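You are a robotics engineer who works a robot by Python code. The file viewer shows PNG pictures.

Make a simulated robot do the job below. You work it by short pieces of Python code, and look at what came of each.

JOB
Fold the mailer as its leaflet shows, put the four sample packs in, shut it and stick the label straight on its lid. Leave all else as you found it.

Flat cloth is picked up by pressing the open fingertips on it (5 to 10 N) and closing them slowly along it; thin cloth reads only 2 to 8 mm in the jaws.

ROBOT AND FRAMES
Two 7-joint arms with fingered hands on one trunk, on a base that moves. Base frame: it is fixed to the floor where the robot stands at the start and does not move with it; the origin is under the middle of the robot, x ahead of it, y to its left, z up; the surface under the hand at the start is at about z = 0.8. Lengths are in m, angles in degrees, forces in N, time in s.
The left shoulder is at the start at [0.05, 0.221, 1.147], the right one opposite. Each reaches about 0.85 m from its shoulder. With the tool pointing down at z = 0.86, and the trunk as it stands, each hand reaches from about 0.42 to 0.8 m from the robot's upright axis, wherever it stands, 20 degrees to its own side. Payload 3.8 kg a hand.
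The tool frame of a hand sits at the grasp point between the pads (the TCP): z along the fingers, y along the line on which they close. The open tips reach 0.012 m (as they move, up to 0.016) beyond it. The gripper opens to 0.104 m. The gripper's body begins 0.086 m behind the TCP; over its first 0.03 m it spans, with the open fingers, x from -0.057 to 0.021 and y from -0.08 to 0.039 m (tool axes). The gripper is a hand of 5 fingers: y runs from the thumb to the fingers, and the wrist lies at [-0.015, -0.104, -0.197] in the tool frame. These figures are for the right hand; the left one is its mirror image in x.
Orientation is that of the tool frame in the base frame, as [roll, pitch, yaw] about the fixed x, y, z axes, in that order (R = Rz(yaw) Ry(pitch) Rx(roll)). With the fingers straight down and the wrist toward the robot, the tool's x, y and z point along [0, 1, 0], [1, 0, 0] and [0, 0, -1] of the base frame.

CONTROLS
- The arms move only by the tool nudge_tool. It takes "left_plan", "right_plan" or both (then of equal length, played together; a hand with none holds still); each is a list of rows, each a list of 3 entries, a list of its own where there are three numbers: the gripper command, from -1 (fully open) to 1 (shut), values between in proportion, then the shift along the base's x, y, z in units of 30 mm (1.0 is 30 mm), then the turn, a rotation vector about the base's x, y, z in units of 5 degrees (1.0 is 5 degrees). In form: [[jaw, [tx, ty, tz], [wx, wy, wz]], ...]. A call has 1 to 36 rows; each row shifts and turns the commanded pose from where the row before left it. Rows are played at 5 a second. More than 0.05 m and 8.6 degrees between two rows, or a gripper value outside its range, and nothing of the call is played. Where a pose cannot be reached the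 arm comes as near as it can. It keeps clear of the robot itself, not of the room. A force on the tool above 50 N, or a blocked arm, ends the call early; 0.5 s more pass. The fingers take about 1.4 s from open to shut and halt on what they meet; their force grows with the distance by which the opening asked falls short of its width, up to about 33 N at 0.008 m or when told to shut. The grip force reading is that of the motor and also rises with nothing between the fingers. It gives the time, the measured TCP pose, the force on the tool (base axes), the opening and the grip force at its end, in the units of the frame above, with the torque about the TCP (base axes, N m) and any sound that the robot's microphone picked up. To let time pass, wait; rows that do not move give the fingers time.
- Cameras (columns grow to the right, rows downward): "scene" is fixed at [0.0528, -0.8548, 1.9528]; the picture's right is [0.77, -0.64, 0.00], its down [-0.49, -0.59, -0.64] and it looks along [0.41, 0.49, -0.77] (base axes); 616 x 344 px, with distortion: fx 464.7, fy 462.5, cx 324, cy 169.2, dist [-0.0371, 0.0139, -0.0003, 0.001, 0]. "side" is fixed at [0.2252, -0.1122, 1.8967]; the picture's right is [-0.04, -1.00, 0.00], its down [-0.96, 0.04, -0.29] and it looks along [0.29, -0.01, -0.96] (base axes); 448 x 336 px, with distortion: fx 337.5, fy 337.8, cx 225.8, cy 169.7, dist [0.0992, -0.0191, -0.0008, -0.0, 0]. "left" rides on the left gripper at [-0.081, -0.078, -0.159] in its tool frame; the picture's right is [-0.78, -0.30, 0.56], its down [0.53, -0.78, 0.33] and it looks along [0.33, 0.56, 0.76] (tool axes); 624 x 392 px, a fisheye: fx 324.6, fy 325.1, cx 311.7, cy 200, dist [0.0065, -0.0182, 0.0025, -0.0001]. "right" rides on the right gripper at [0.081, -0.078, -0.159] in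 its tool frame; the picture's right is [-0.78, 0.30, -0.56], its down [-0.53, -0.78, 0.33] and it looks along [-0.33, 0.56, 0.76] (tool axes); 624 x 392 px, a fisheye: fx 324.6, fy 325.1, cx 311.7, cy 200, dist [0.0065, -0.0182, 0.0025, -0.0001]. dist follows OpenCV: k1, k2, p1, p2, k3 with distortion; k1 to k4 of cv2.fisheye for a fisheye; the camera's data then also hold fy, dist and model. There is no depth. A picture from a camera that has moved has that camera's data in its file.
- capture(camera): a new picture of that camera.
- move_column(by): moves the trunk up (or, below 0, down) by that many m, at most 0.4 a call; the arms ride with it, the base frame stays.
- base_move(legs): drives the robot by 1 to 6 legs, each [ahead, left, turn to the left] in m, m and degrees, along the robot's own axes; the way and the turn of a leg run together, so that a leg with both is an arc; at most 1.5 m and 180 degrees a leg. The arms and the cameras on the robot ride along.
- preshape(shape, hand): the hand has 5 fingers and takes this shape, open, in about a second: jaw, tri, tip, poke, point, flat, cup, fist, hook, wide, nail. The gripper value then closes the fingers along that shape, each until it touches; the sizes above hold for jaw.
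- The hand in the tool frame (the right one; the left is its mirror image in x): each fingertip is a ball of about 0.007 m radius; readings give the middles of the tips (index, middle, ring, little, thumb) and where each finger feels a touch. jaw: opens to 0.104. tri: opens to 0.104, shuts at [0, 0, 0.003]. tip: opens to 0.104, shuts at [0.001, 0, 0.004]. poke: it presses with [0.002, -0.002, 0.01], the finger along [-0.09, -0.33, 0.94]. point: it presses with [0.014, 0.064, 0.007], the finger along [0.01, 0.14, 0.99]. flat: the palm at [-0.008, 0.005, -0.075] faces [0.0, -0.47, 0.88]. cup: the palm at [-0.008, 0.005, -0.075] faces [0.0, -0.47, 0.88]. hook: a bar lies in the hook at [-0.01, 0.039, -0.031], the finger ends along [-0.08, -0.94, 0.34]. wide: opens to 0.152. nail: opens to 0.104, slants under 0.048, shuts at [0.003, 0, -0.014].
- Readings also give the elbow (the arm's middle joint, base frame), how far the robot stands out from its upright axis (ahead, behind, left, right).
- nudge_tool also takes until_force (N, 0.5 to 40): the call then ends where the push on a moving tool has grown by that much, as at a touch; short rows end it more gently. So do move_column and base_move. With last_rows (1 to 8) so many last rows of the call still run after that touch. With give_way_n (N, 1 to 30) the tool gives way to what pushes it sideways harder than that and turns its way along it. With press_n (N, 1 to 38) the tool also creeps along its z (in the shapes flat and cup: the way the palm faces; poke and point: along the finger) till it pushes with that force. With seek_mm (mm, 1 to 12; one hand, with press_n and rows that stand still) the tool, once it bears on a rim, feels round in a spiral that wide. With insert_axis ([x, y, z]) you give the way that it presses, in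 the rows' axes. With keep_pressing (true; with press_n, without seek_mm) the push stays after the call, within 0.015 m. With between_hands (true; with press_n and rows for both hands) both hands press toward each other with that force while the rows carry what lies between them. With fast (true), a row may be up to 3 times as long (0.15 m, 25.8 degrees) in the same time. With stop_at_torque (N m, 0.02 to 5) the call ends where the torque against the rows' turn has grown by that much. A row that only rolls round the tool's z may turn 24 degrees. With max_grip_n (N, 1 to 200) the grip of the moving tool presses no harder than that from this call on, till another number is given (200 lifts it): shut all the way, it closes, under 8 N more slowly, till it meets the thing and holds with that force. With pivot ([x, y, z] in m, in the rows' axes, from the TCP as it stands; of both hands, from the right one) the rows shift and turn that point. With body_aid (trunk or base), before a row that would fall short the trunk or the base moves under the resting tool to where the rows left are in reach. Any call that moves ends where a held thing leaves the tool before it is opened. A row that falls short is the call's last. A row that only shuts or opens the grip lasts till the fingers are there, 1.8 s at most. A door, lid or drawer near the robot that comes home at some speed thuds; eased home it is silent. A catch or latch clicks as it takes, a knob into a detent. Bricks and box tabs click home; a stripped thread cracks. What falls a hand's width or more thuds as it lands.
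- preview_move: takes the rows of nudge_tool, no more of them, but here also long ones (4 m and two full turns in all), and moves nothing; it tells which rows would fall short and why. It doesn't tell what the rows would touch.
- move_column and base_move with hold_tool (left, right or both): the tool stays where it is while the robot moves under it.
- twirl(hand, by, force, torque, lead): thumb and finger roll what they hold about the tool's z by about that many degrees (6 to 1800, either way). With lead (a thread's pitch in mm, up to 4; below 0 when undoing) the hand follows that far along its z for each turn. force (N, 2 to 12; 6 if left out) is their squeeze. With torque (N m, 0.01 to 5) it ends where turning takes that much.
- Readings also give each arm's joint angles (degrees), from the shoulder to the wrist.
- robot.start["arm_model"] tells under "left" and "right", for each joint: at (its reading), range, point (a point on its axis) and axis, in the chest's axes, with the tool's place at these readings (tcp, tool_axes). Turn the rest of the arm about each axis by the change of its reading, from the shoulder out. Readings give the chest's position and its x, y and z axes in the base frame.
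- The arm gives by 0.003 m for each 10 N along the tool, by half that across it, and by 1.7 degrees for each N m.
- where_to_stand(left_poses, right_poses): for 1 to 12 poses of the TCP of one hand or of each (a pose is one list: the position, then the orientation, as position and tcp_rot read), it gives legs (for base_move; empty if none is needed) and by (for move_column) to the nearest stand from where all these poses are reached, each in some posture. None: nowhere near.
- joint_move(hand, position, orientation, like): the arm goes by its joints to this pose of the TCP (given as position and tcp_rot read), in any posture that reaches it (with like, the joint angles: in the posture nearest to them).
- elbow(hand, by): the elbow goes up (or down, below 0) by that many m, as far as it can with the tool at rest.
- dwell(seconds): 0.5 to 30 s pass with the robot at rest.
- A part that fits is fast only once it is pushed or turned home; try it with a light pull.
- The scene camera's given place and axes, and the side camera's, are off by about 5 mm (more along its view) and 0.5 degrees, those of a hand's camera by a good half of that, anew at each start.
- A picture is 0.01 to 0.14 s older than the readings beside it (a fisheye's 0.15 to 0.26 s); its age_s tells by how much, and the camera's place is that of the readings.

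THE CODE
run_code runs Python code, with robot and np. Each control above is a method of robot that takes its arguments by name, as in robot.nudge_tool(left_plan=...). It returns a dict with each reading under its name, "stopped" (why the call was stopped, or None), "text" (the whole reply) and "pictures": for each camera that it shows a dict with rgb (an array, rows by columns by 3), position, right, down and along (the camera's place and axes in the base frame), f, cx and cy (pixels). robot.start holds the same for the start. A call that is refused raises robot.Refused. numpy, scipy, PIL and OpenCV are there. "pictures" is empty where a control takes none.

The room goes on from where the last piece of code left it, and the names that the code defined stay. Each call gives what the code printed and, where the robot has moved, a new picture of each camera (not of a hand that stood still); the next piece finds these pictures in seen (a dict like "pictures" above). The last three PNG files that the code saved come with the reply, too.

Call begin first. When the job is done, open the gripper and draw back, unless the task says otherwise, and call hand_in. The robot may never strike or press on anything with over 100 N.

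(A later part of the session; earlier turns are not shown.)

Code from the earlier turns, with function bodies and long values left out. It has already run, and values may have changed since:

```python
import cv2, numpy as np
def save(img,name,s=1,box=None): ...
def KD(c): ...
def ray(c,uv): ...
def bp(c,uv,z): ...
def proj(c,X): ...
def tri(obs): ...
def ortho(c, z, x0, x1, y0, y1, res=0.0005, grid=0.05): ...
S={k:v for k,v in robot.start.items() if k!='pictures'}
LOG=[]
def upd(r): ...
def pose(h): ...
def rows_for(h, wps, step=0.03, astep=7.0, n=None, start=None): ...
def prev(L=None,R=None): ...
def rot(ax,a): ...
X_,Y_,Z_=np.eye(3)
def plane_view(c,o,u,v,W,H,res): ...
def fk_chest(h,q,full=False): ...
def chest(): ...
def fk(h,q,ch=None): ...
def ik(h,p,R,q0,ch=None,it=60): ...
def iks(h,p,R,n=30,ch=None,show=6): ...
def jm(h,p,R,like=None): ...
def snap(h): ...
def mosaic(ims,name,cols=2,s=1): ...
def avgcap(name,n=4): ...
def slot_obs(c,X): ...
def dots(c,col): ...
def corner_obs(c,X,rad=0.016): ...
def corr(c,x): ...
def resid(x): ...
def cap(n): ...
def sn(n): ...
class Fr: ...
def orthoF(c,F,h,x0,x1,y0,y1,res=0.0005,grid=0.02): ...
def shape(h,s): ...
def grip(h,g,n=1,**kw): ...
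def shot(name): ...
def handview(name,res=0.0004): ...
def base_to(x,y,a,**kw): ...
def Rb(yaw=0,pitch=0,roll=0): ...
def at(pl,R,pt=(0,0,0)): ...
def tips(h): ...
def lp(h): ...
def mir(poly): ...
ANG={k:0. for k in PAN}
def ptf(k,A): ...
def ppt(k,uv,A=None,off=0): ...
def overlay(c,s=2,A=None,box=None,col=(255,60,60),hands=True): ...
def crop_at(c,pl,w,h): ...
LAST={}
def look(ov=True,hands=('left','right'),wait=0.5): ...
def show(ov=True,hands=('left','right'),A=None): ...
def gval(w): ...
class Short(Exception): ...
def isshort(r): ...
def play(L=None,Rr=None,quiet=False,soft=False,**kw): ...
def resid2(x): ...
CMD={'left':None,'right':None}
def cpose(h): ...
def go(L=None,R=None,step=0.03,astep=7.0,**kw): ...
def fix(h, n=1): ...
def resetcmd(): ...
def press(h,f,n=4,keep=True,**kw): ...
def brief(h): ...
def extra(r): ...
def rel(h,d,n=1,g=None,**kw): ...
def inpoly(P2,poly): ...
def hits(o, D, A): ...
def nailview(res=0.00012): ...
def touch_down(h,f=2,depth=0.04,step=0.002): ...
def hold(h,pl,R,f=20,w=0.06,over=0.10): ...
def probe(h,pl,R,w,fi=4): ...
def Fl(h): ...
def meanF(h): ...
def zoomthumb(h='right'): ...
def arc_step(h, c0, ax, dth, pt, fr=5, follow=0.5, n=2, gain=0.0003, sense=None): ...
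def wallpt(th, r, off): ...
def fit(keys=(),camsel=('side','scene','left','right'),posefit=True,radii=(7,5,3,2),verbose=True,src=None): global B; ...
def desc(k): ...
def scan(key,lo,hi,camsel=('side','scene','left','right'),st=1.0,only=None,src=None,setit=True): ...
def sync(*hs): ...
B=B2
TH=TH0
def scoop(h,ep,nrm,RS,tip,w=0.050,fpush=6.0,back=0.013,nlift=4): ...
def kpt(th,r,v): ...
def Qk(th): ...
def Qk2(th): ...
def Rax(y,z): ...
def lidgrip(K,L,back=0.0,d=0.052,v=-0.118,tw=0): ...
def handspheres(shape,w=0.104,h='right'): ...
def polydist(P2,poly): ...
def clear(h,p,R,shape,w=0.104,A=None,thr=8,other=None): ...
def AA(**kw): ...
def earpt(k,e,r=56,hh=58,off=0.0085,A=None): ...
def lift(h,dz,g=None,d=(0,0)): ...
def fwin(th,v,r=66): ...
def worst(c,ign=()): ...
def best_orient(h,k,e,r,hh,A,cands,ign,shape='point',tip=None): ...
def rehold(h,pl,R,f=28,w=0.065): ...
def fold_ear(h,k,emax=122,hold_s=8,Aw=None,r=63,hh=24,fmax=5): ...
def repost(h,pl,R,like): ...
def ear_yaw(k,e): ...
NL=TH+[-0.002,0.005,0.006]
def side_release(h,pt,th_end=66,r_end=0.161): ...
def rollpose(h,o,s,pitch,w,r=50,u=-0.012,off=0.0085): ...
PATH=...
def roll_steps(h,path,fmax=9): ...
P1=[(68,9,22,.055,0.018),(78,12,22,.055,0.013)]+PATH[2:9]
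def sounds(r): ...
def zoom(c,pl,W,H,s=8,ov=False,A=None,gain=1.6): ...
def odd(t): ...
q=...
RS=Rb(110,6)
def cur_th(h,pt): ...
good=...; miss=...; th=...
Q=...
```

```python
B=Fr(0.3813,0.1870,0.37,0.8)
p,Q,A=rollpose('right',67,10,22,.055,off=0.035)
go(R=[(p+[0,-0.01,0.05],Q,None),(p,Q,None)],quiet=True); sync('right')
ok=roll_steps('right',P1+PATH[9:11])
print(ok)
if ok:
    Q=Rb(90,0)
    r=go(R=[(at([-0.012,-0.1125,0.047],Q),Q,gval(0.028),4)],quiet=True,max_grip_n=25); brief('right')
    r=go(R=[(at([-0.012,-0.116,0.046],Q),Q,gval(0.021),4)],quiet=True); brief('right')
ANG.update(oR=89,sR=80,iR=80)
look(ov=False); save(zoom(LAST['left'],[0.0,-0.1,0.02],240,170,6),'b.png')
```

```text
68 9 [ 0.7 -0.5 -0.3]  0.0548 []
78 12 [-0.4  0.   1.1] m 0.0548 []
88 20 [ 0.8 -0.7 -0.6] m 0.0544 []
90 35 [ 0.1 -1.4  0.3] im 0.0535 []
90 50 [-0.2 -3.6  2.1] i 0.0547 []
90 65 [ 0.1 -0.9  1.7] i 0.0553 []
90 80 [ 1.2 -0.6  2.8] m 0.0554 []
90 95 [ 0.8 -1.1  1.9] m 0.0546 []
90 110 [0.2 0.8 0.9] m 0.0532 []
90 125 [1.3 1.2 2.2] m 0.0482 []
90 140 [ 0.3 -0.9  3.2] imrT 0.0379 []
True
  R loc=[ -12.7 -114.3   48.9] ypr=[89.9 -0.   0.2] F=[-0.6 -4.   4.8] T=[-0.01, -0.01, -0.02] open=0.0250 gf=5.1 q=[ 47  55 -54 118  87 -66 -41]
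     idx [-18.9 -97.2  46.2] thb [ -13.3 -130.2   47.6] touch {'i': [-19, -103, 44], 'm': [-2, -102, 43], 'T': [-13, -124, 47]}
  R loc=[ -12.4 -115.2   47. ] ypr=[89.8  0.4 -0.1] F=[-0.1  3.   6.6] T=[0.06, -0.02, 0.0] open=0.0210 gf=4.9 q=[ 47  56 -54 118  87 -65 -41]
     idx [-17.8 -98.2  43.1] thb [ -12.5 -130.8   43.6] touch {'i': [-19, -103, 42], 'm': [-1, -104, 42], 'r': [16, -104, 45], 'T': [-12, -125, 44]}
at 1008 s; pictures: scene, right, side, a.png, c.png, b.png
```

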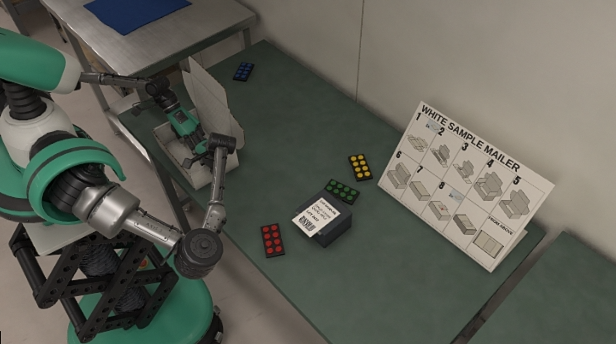

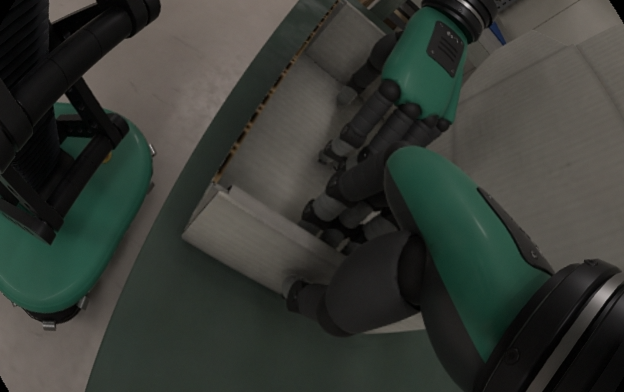

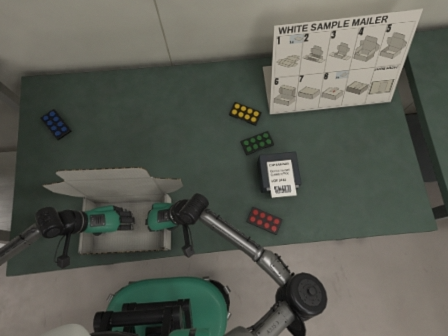

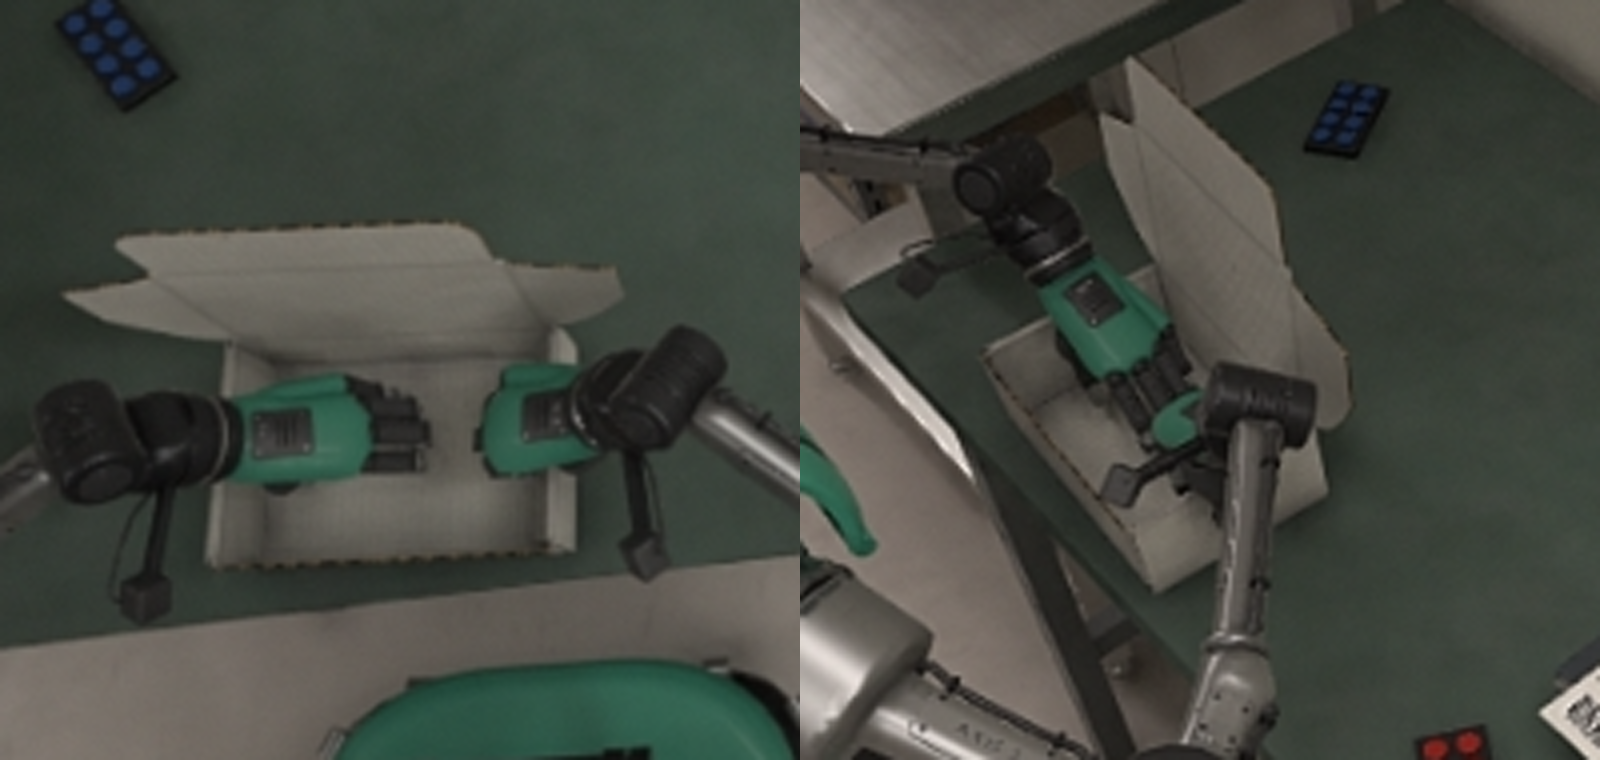

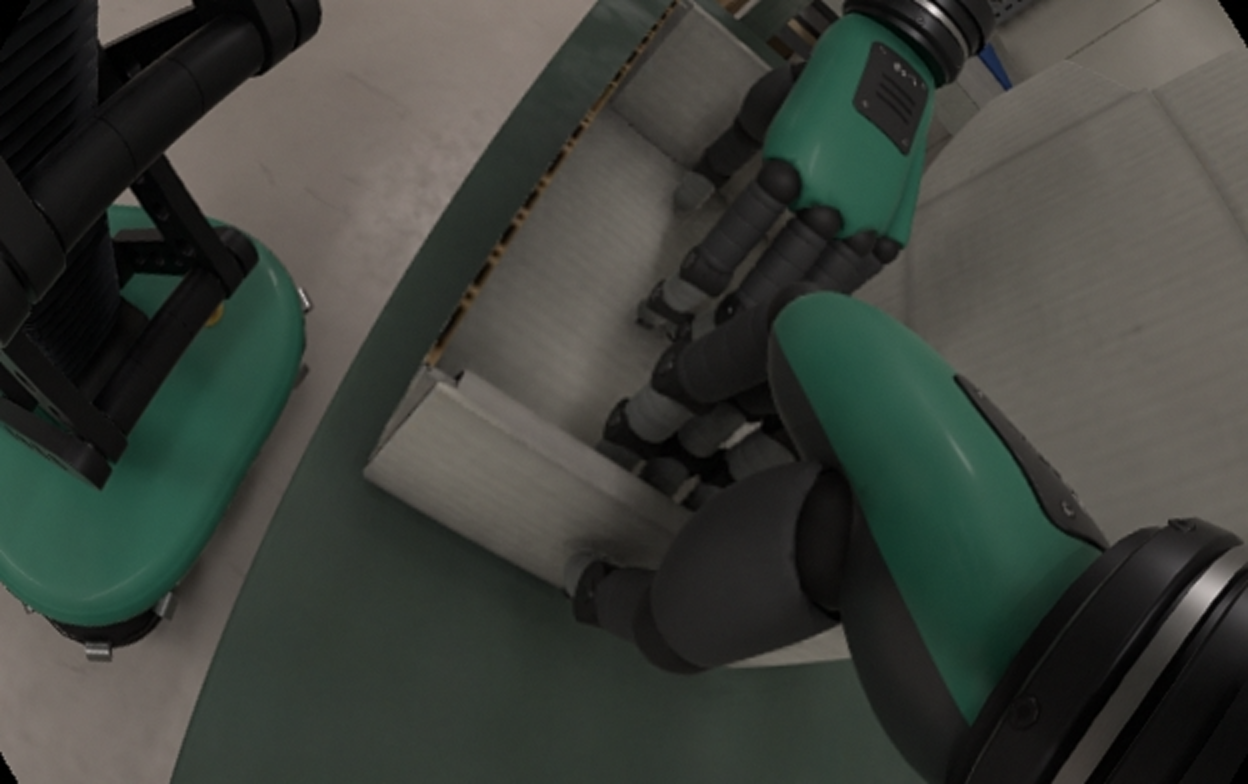

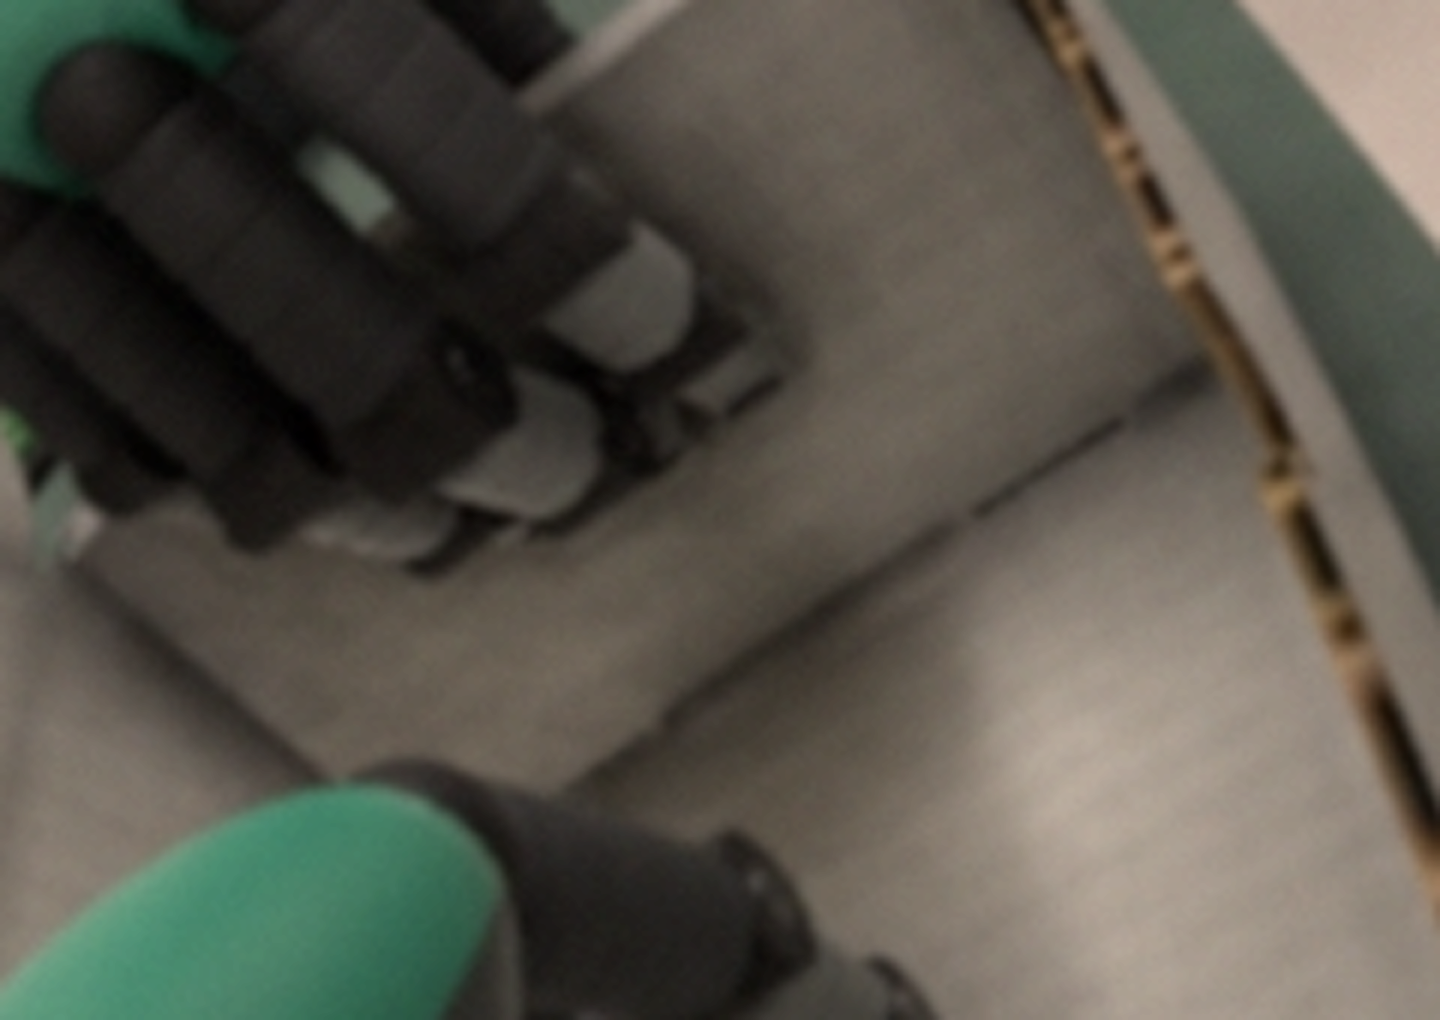

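```python
Q=Rb(90,0)
r=go(R=[(at([-0.012,-0.1185,0.047],Q),Q,1.0,4)],quiet=True,max_grip_n=25); brief('right')
for i in range(6):
    r=rel('right',[0,-0.0004,0.0013],3,quiet=True); F=meanF('right'); print(np.round(F,1),S['right_opening'],odd(r['text']))
    if F[2]<-1.5 or S['right_opening']<0.0065: break
n=0
while S['right_opening']>0.0085 and n<3:
    p,Q=cpose('right'); Q2=rot(B.R.apply(X_),2.5)*Q; n+=1
    r=go(R=[(p,Q2,None,3)],quiet=True); print(np.round(meanF('right'),1),S['right_opening'],odd(r['text']))
p,Q=cpose('right'); pl=B.l(p); r=go(R=[(B.w([pl[0],-0.121,pl[2]]),Rb(90,0),None,6)],quiet=True,max_grip_n=200); brief('right')
for i in range(4):
    r=rel('right',[0,0,-0.0015],3,quiet=True); F=meanF('right'); print(np.round(F,1),S['right_opening'],odd(r['text']))
    if F[2]>5: break
if S['right_opening']<0.0065:
    r=grip('right',gval(0.016),4); r=grip('right',gval(0.035),4)
ANG.update(oR=90,sR=90,iR=90)
look(ov=False); save(zoom(LAST['left'],[0.0,-0.1,0.02],240,170,6),'b.png')
```

```text
R loc=[ -12.5 -116.4   46.6] ypr=[89.9  0.6  0.3] F=[ 1.   5.4 -1. ] T=[0.18, 0.01, 0.07] open=0.0175 gf=25.0 q=[ 46  56 -54 118  88 -65 -42]
     idx [-19.4 -98.6  42.6] thb [ -13.6 -130.    44.1] touch {'i': [-19, -104, 42], 'm': [-3, -104, 42], 'r': [15, -104, 45], 'T': [-13, -124, 45]}
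[ 2.5  6.  -1.4] 0.0174 []
[ 0.3  5.7 -2.8] 0.0175 []
[ 1.3  4.7 -3.4] 0.0159 []
[ 0.8  2.  -2.4] 0.0146 []
[-1.1  0.  -7.6] 0.0139 []
  R loc=[ -11.6 -120.3   46.1] ypr=[89.7  0.1  0.1] F=[ 4.   0.8 -4.9] T=[0.03, -0.03, 0.0] open=0.0087 gf=33.0 q=[ 46  56 -53 118  87 -65 -42]
     idx [ -19.5 -111.7   43.9] thb [ -12.6 -129.3   44.7] touch {'i': [-20, -115, 44], 'm': [-2, -115, 44], 'r': [15, -115, 47], 'T': [-12, -124, 44]}
[ 0.4  0.8 -1.6] 0.0084 []
[-2.4  1.6  0.4] 0.0085 []
[-3.2  0.9  4.7] 0.0086 []
[-0.1  4.   7.7] 0.008 []
at 1025 s; pictures: scene, right, side, a.png, c.png, b.png
```

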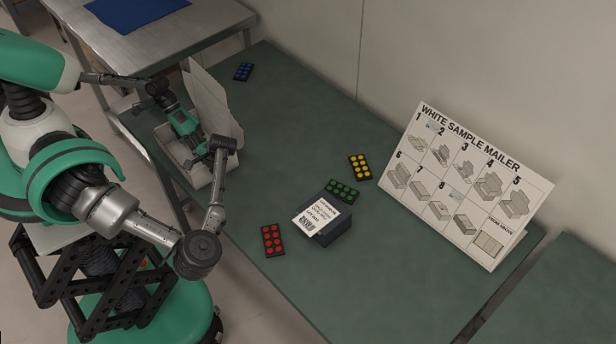

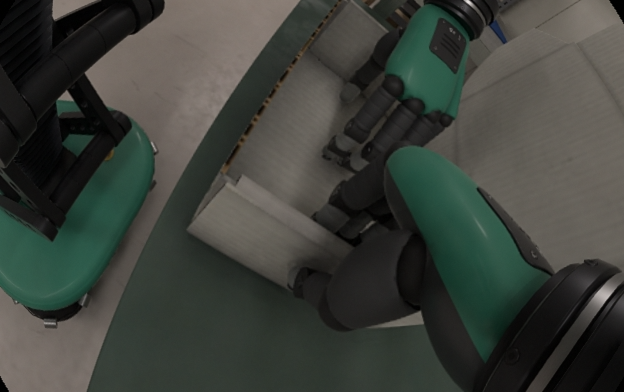

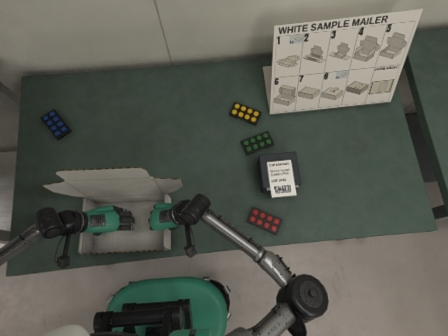

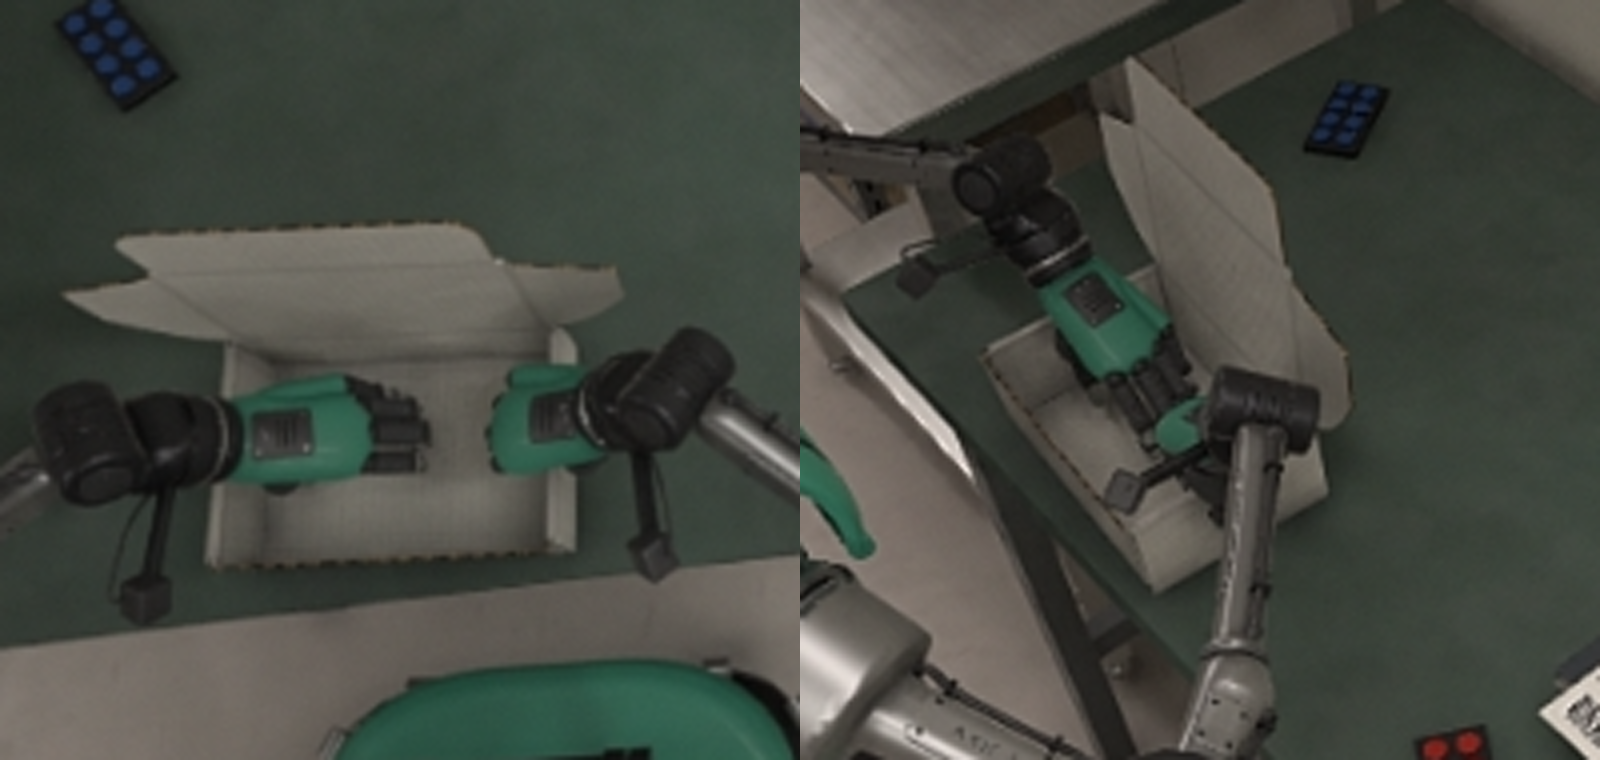

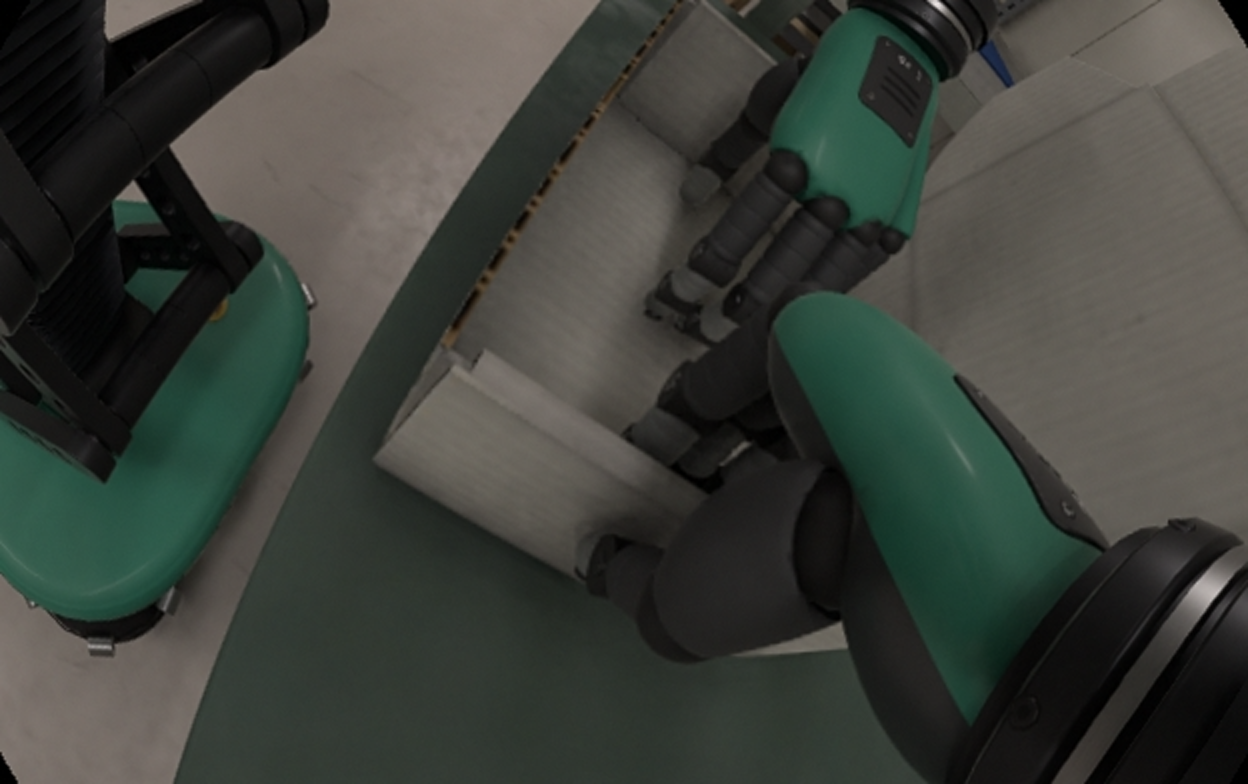

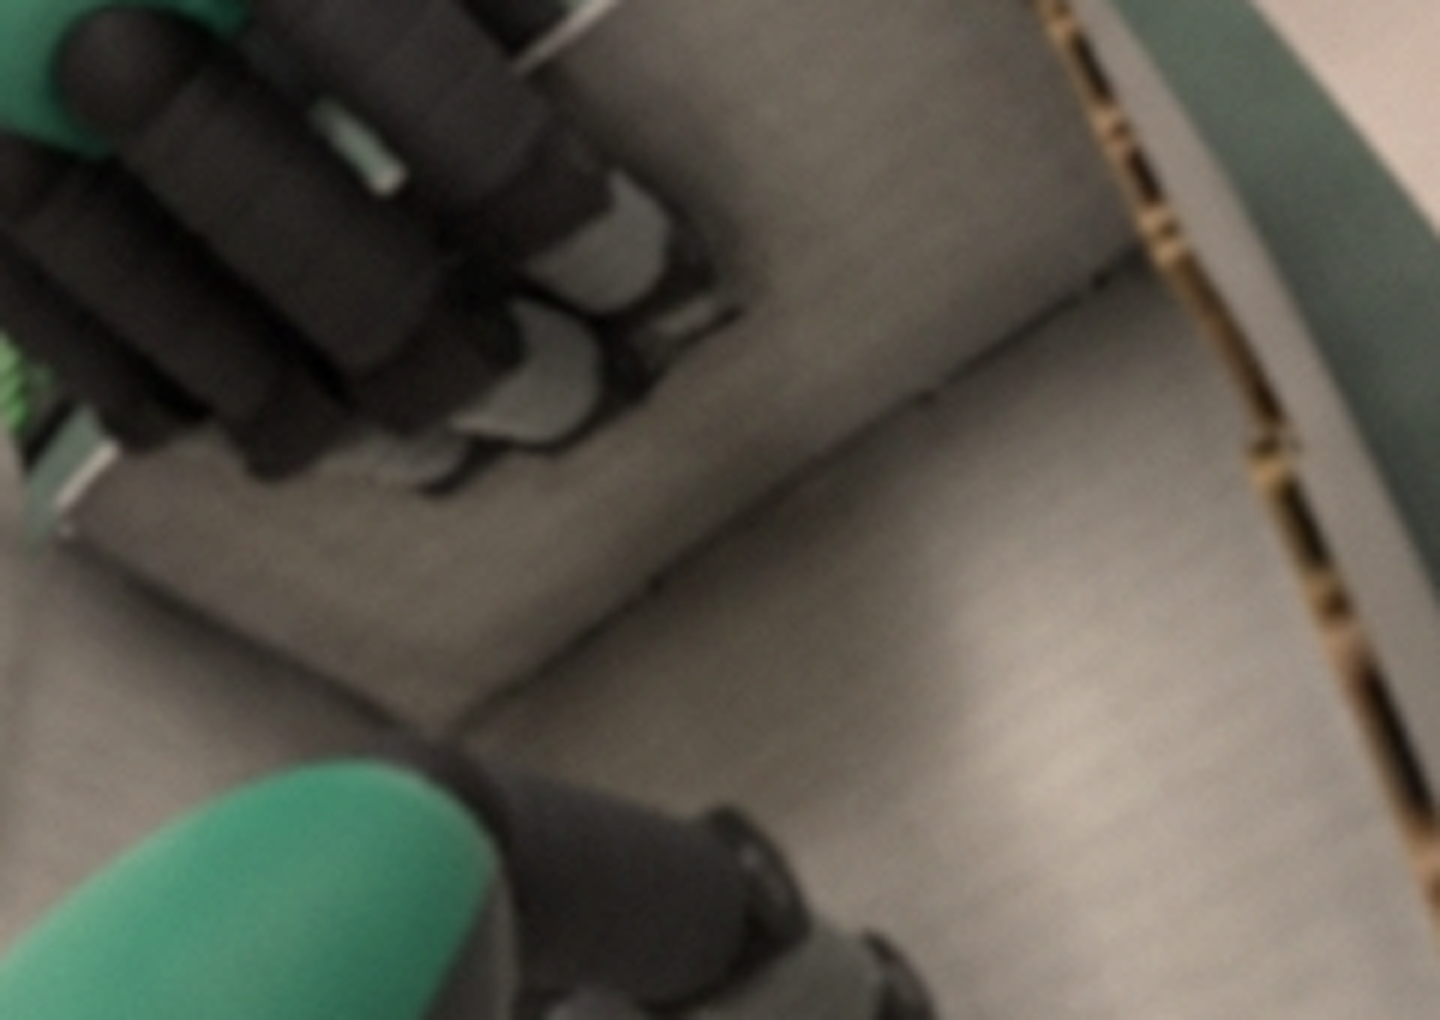

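```python
print([ (l['clock'],l['heard']) for l in LOG if 'heard' in l])
r=grip('right',gval(0.017),4); r=grip('right',gval(0.035),4)
look(ov=False); save(zoom(LAST['left'],[0.0,-0.1,0.02],240,170,6),'b.png')
```

```text
[(901.4, 'click, click')]
  extra {'heard': 'click, click'}
  R loc=[ -11.2 -120.4   46.5] ypr=[90.1  0.3 -0.1] F=[ 0.6 -0.7  0.3] T=[0.02, 0.0, 0.0] open=0.0151 gf=0.0 q=[ 46  56 -53 118  87 -66 -42]
     idx [ -17.6 -105.5   42.7] thb [ -11.2 -136.6   43. ] touch {}
  R loc=[ -11.2 -120.3   46.5] ypr=[90.1  0.3 -0.1] F=[0.6 0.5 0. ] T=[0.0, 0.01, 0.01] open=0.0312 gf=0.1 q=[ 46  56 -53 118  87 -66 -42]
     idx [-17.1 -96.9  42.6] thb [ -11.5 -145.5   43.9] touch {}
at 1029 s; pictures: scene, right, side, a.png, c.png, b.png
```

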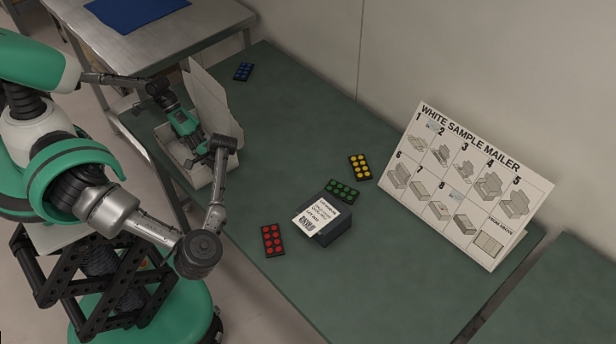

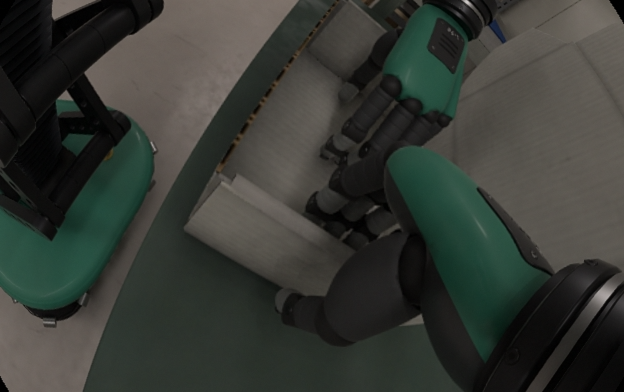

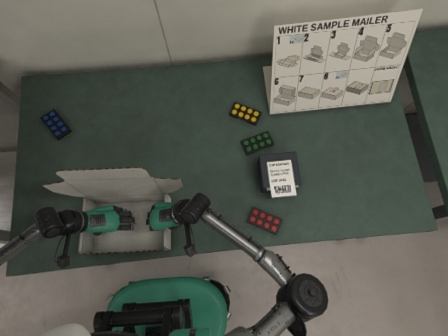

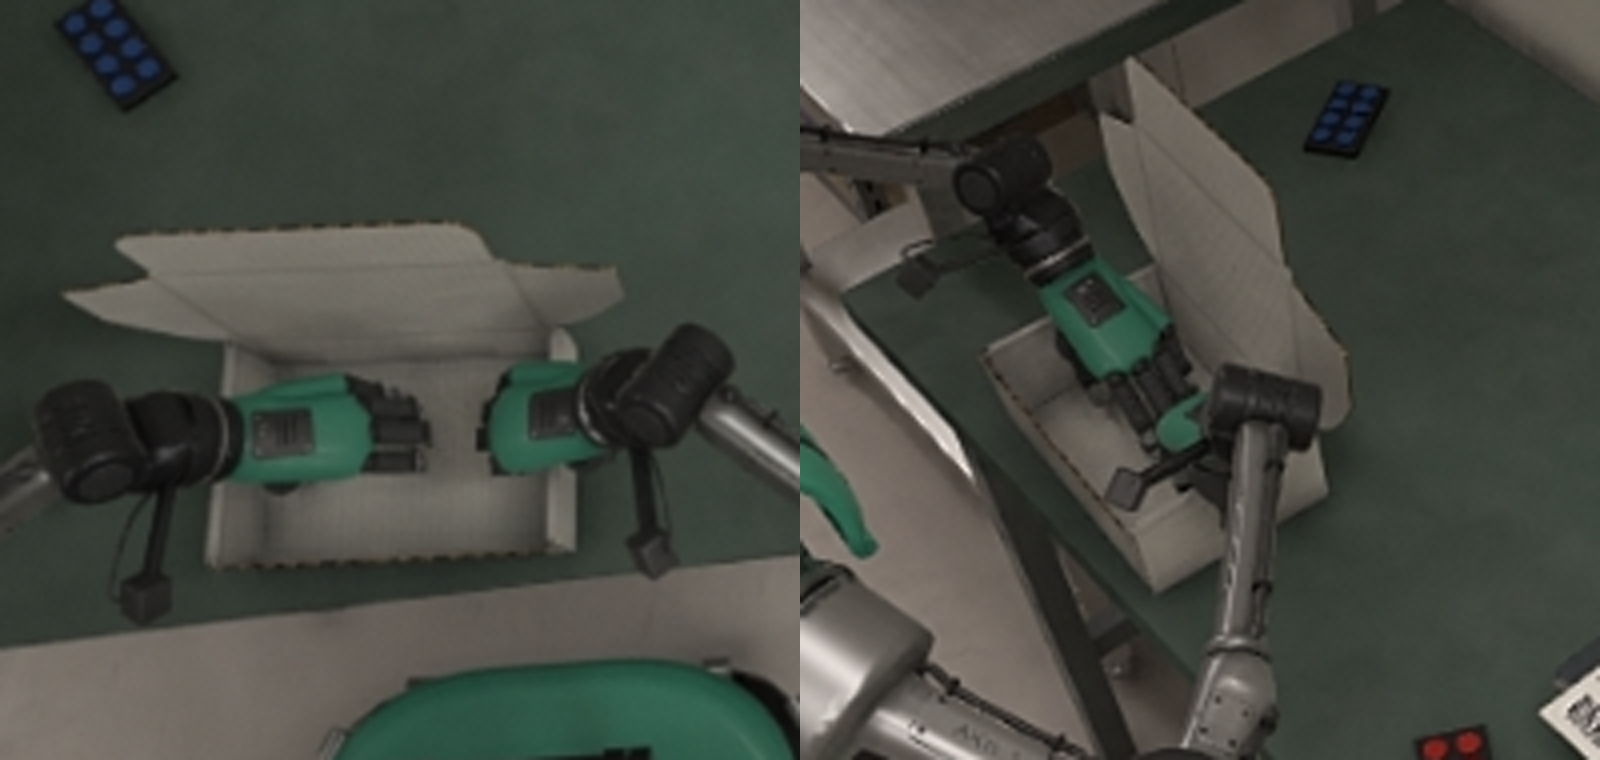

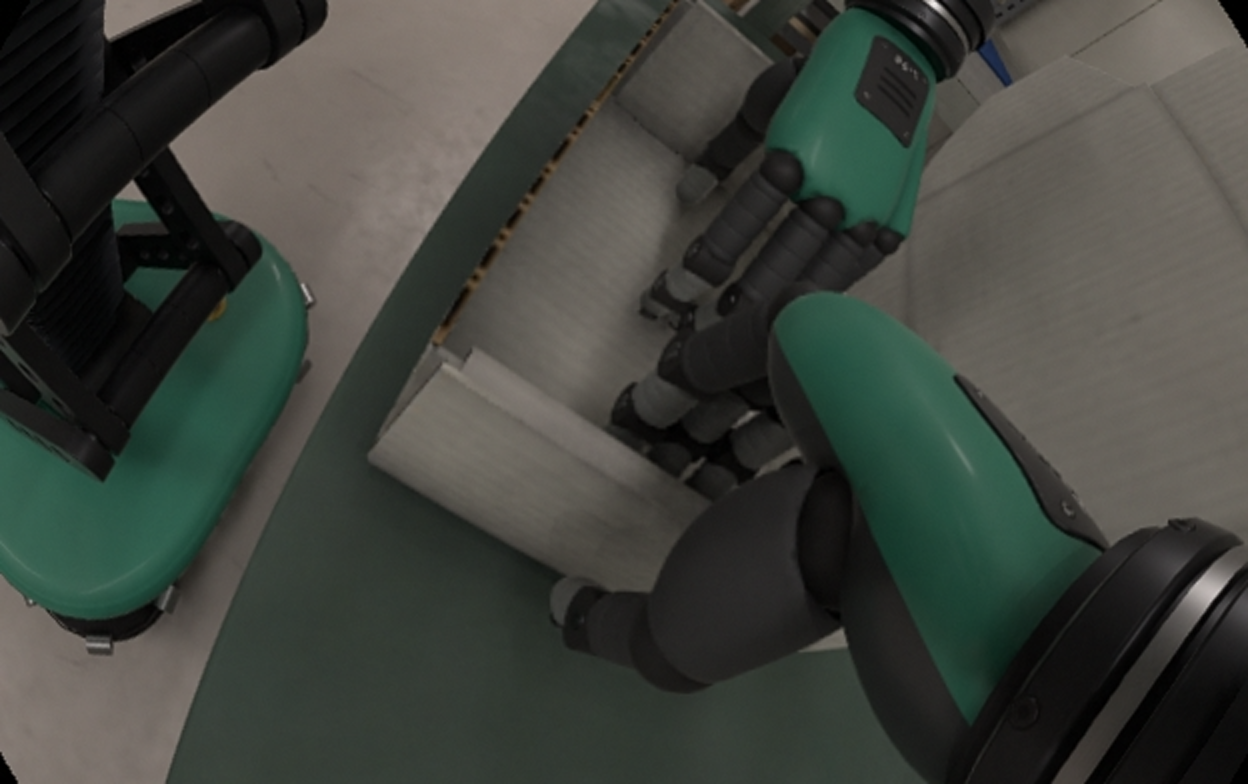

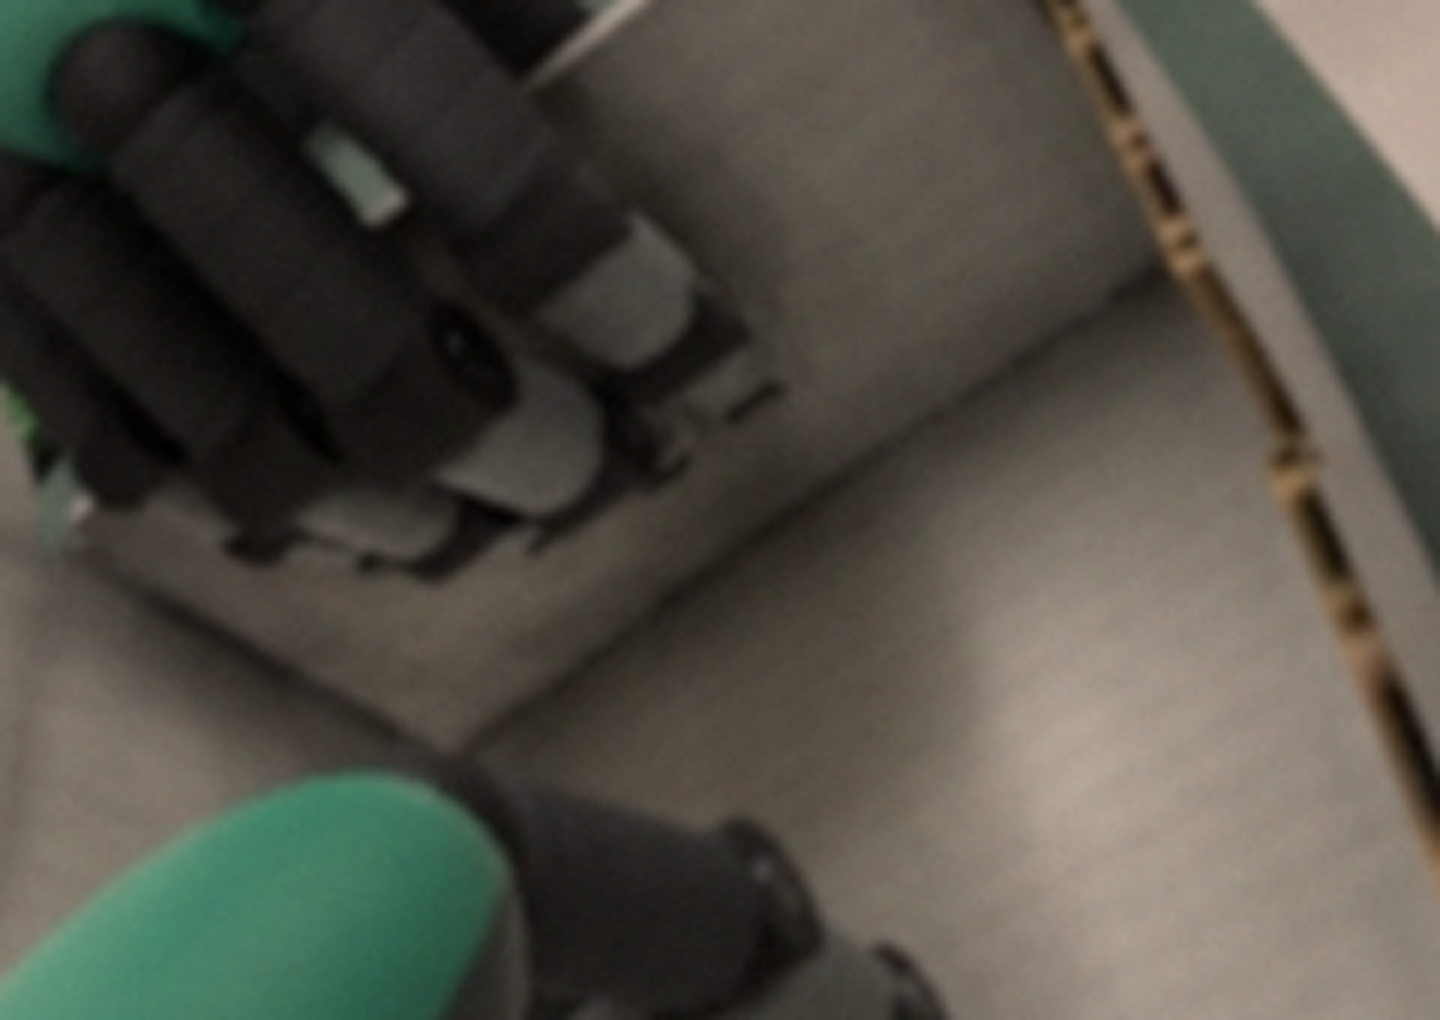

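```python
lift('right',0.09)
lift('left',0.012); lift('left',0.11)
QL=Rb(-70,5); QR=Rb(60,5)
go(L=[(at([-0.03,0.2,0.14],Rb(-82)),Rb(-82),None),(at([-0.05,0.27,0.17],QL),QL,None)],R=[(at([-0.02,-0.2,0.14],Rb(90)),Rb(90),None),(at([-0.08,-0.25,0.17],QR),QR,None)],quiet=True); sync()
look(); fit(('K','lid')); scan('F',80,95)
save(ortho(LAST['side'],0.812,0.28,0.86,-0.42,-0.08,0.0006,0.05),'a.png')
save(ortho(LAST['scene'],0.812,0.28,0.86,-0.42,-0.08,0.0006,0.05),'b.png')
save(overlay(LAST['right'],2),'c.png')
```

```text
fit n=290 med=0.23 [380.25 185.93   0.35] {'K': '86.5±0.4', 'lid': '-0.1±0.5'}
scan F [(86.0, 27.9)]
at 1040 s; pictures: scene, right, left, side, a.png, b.png, c.png
```

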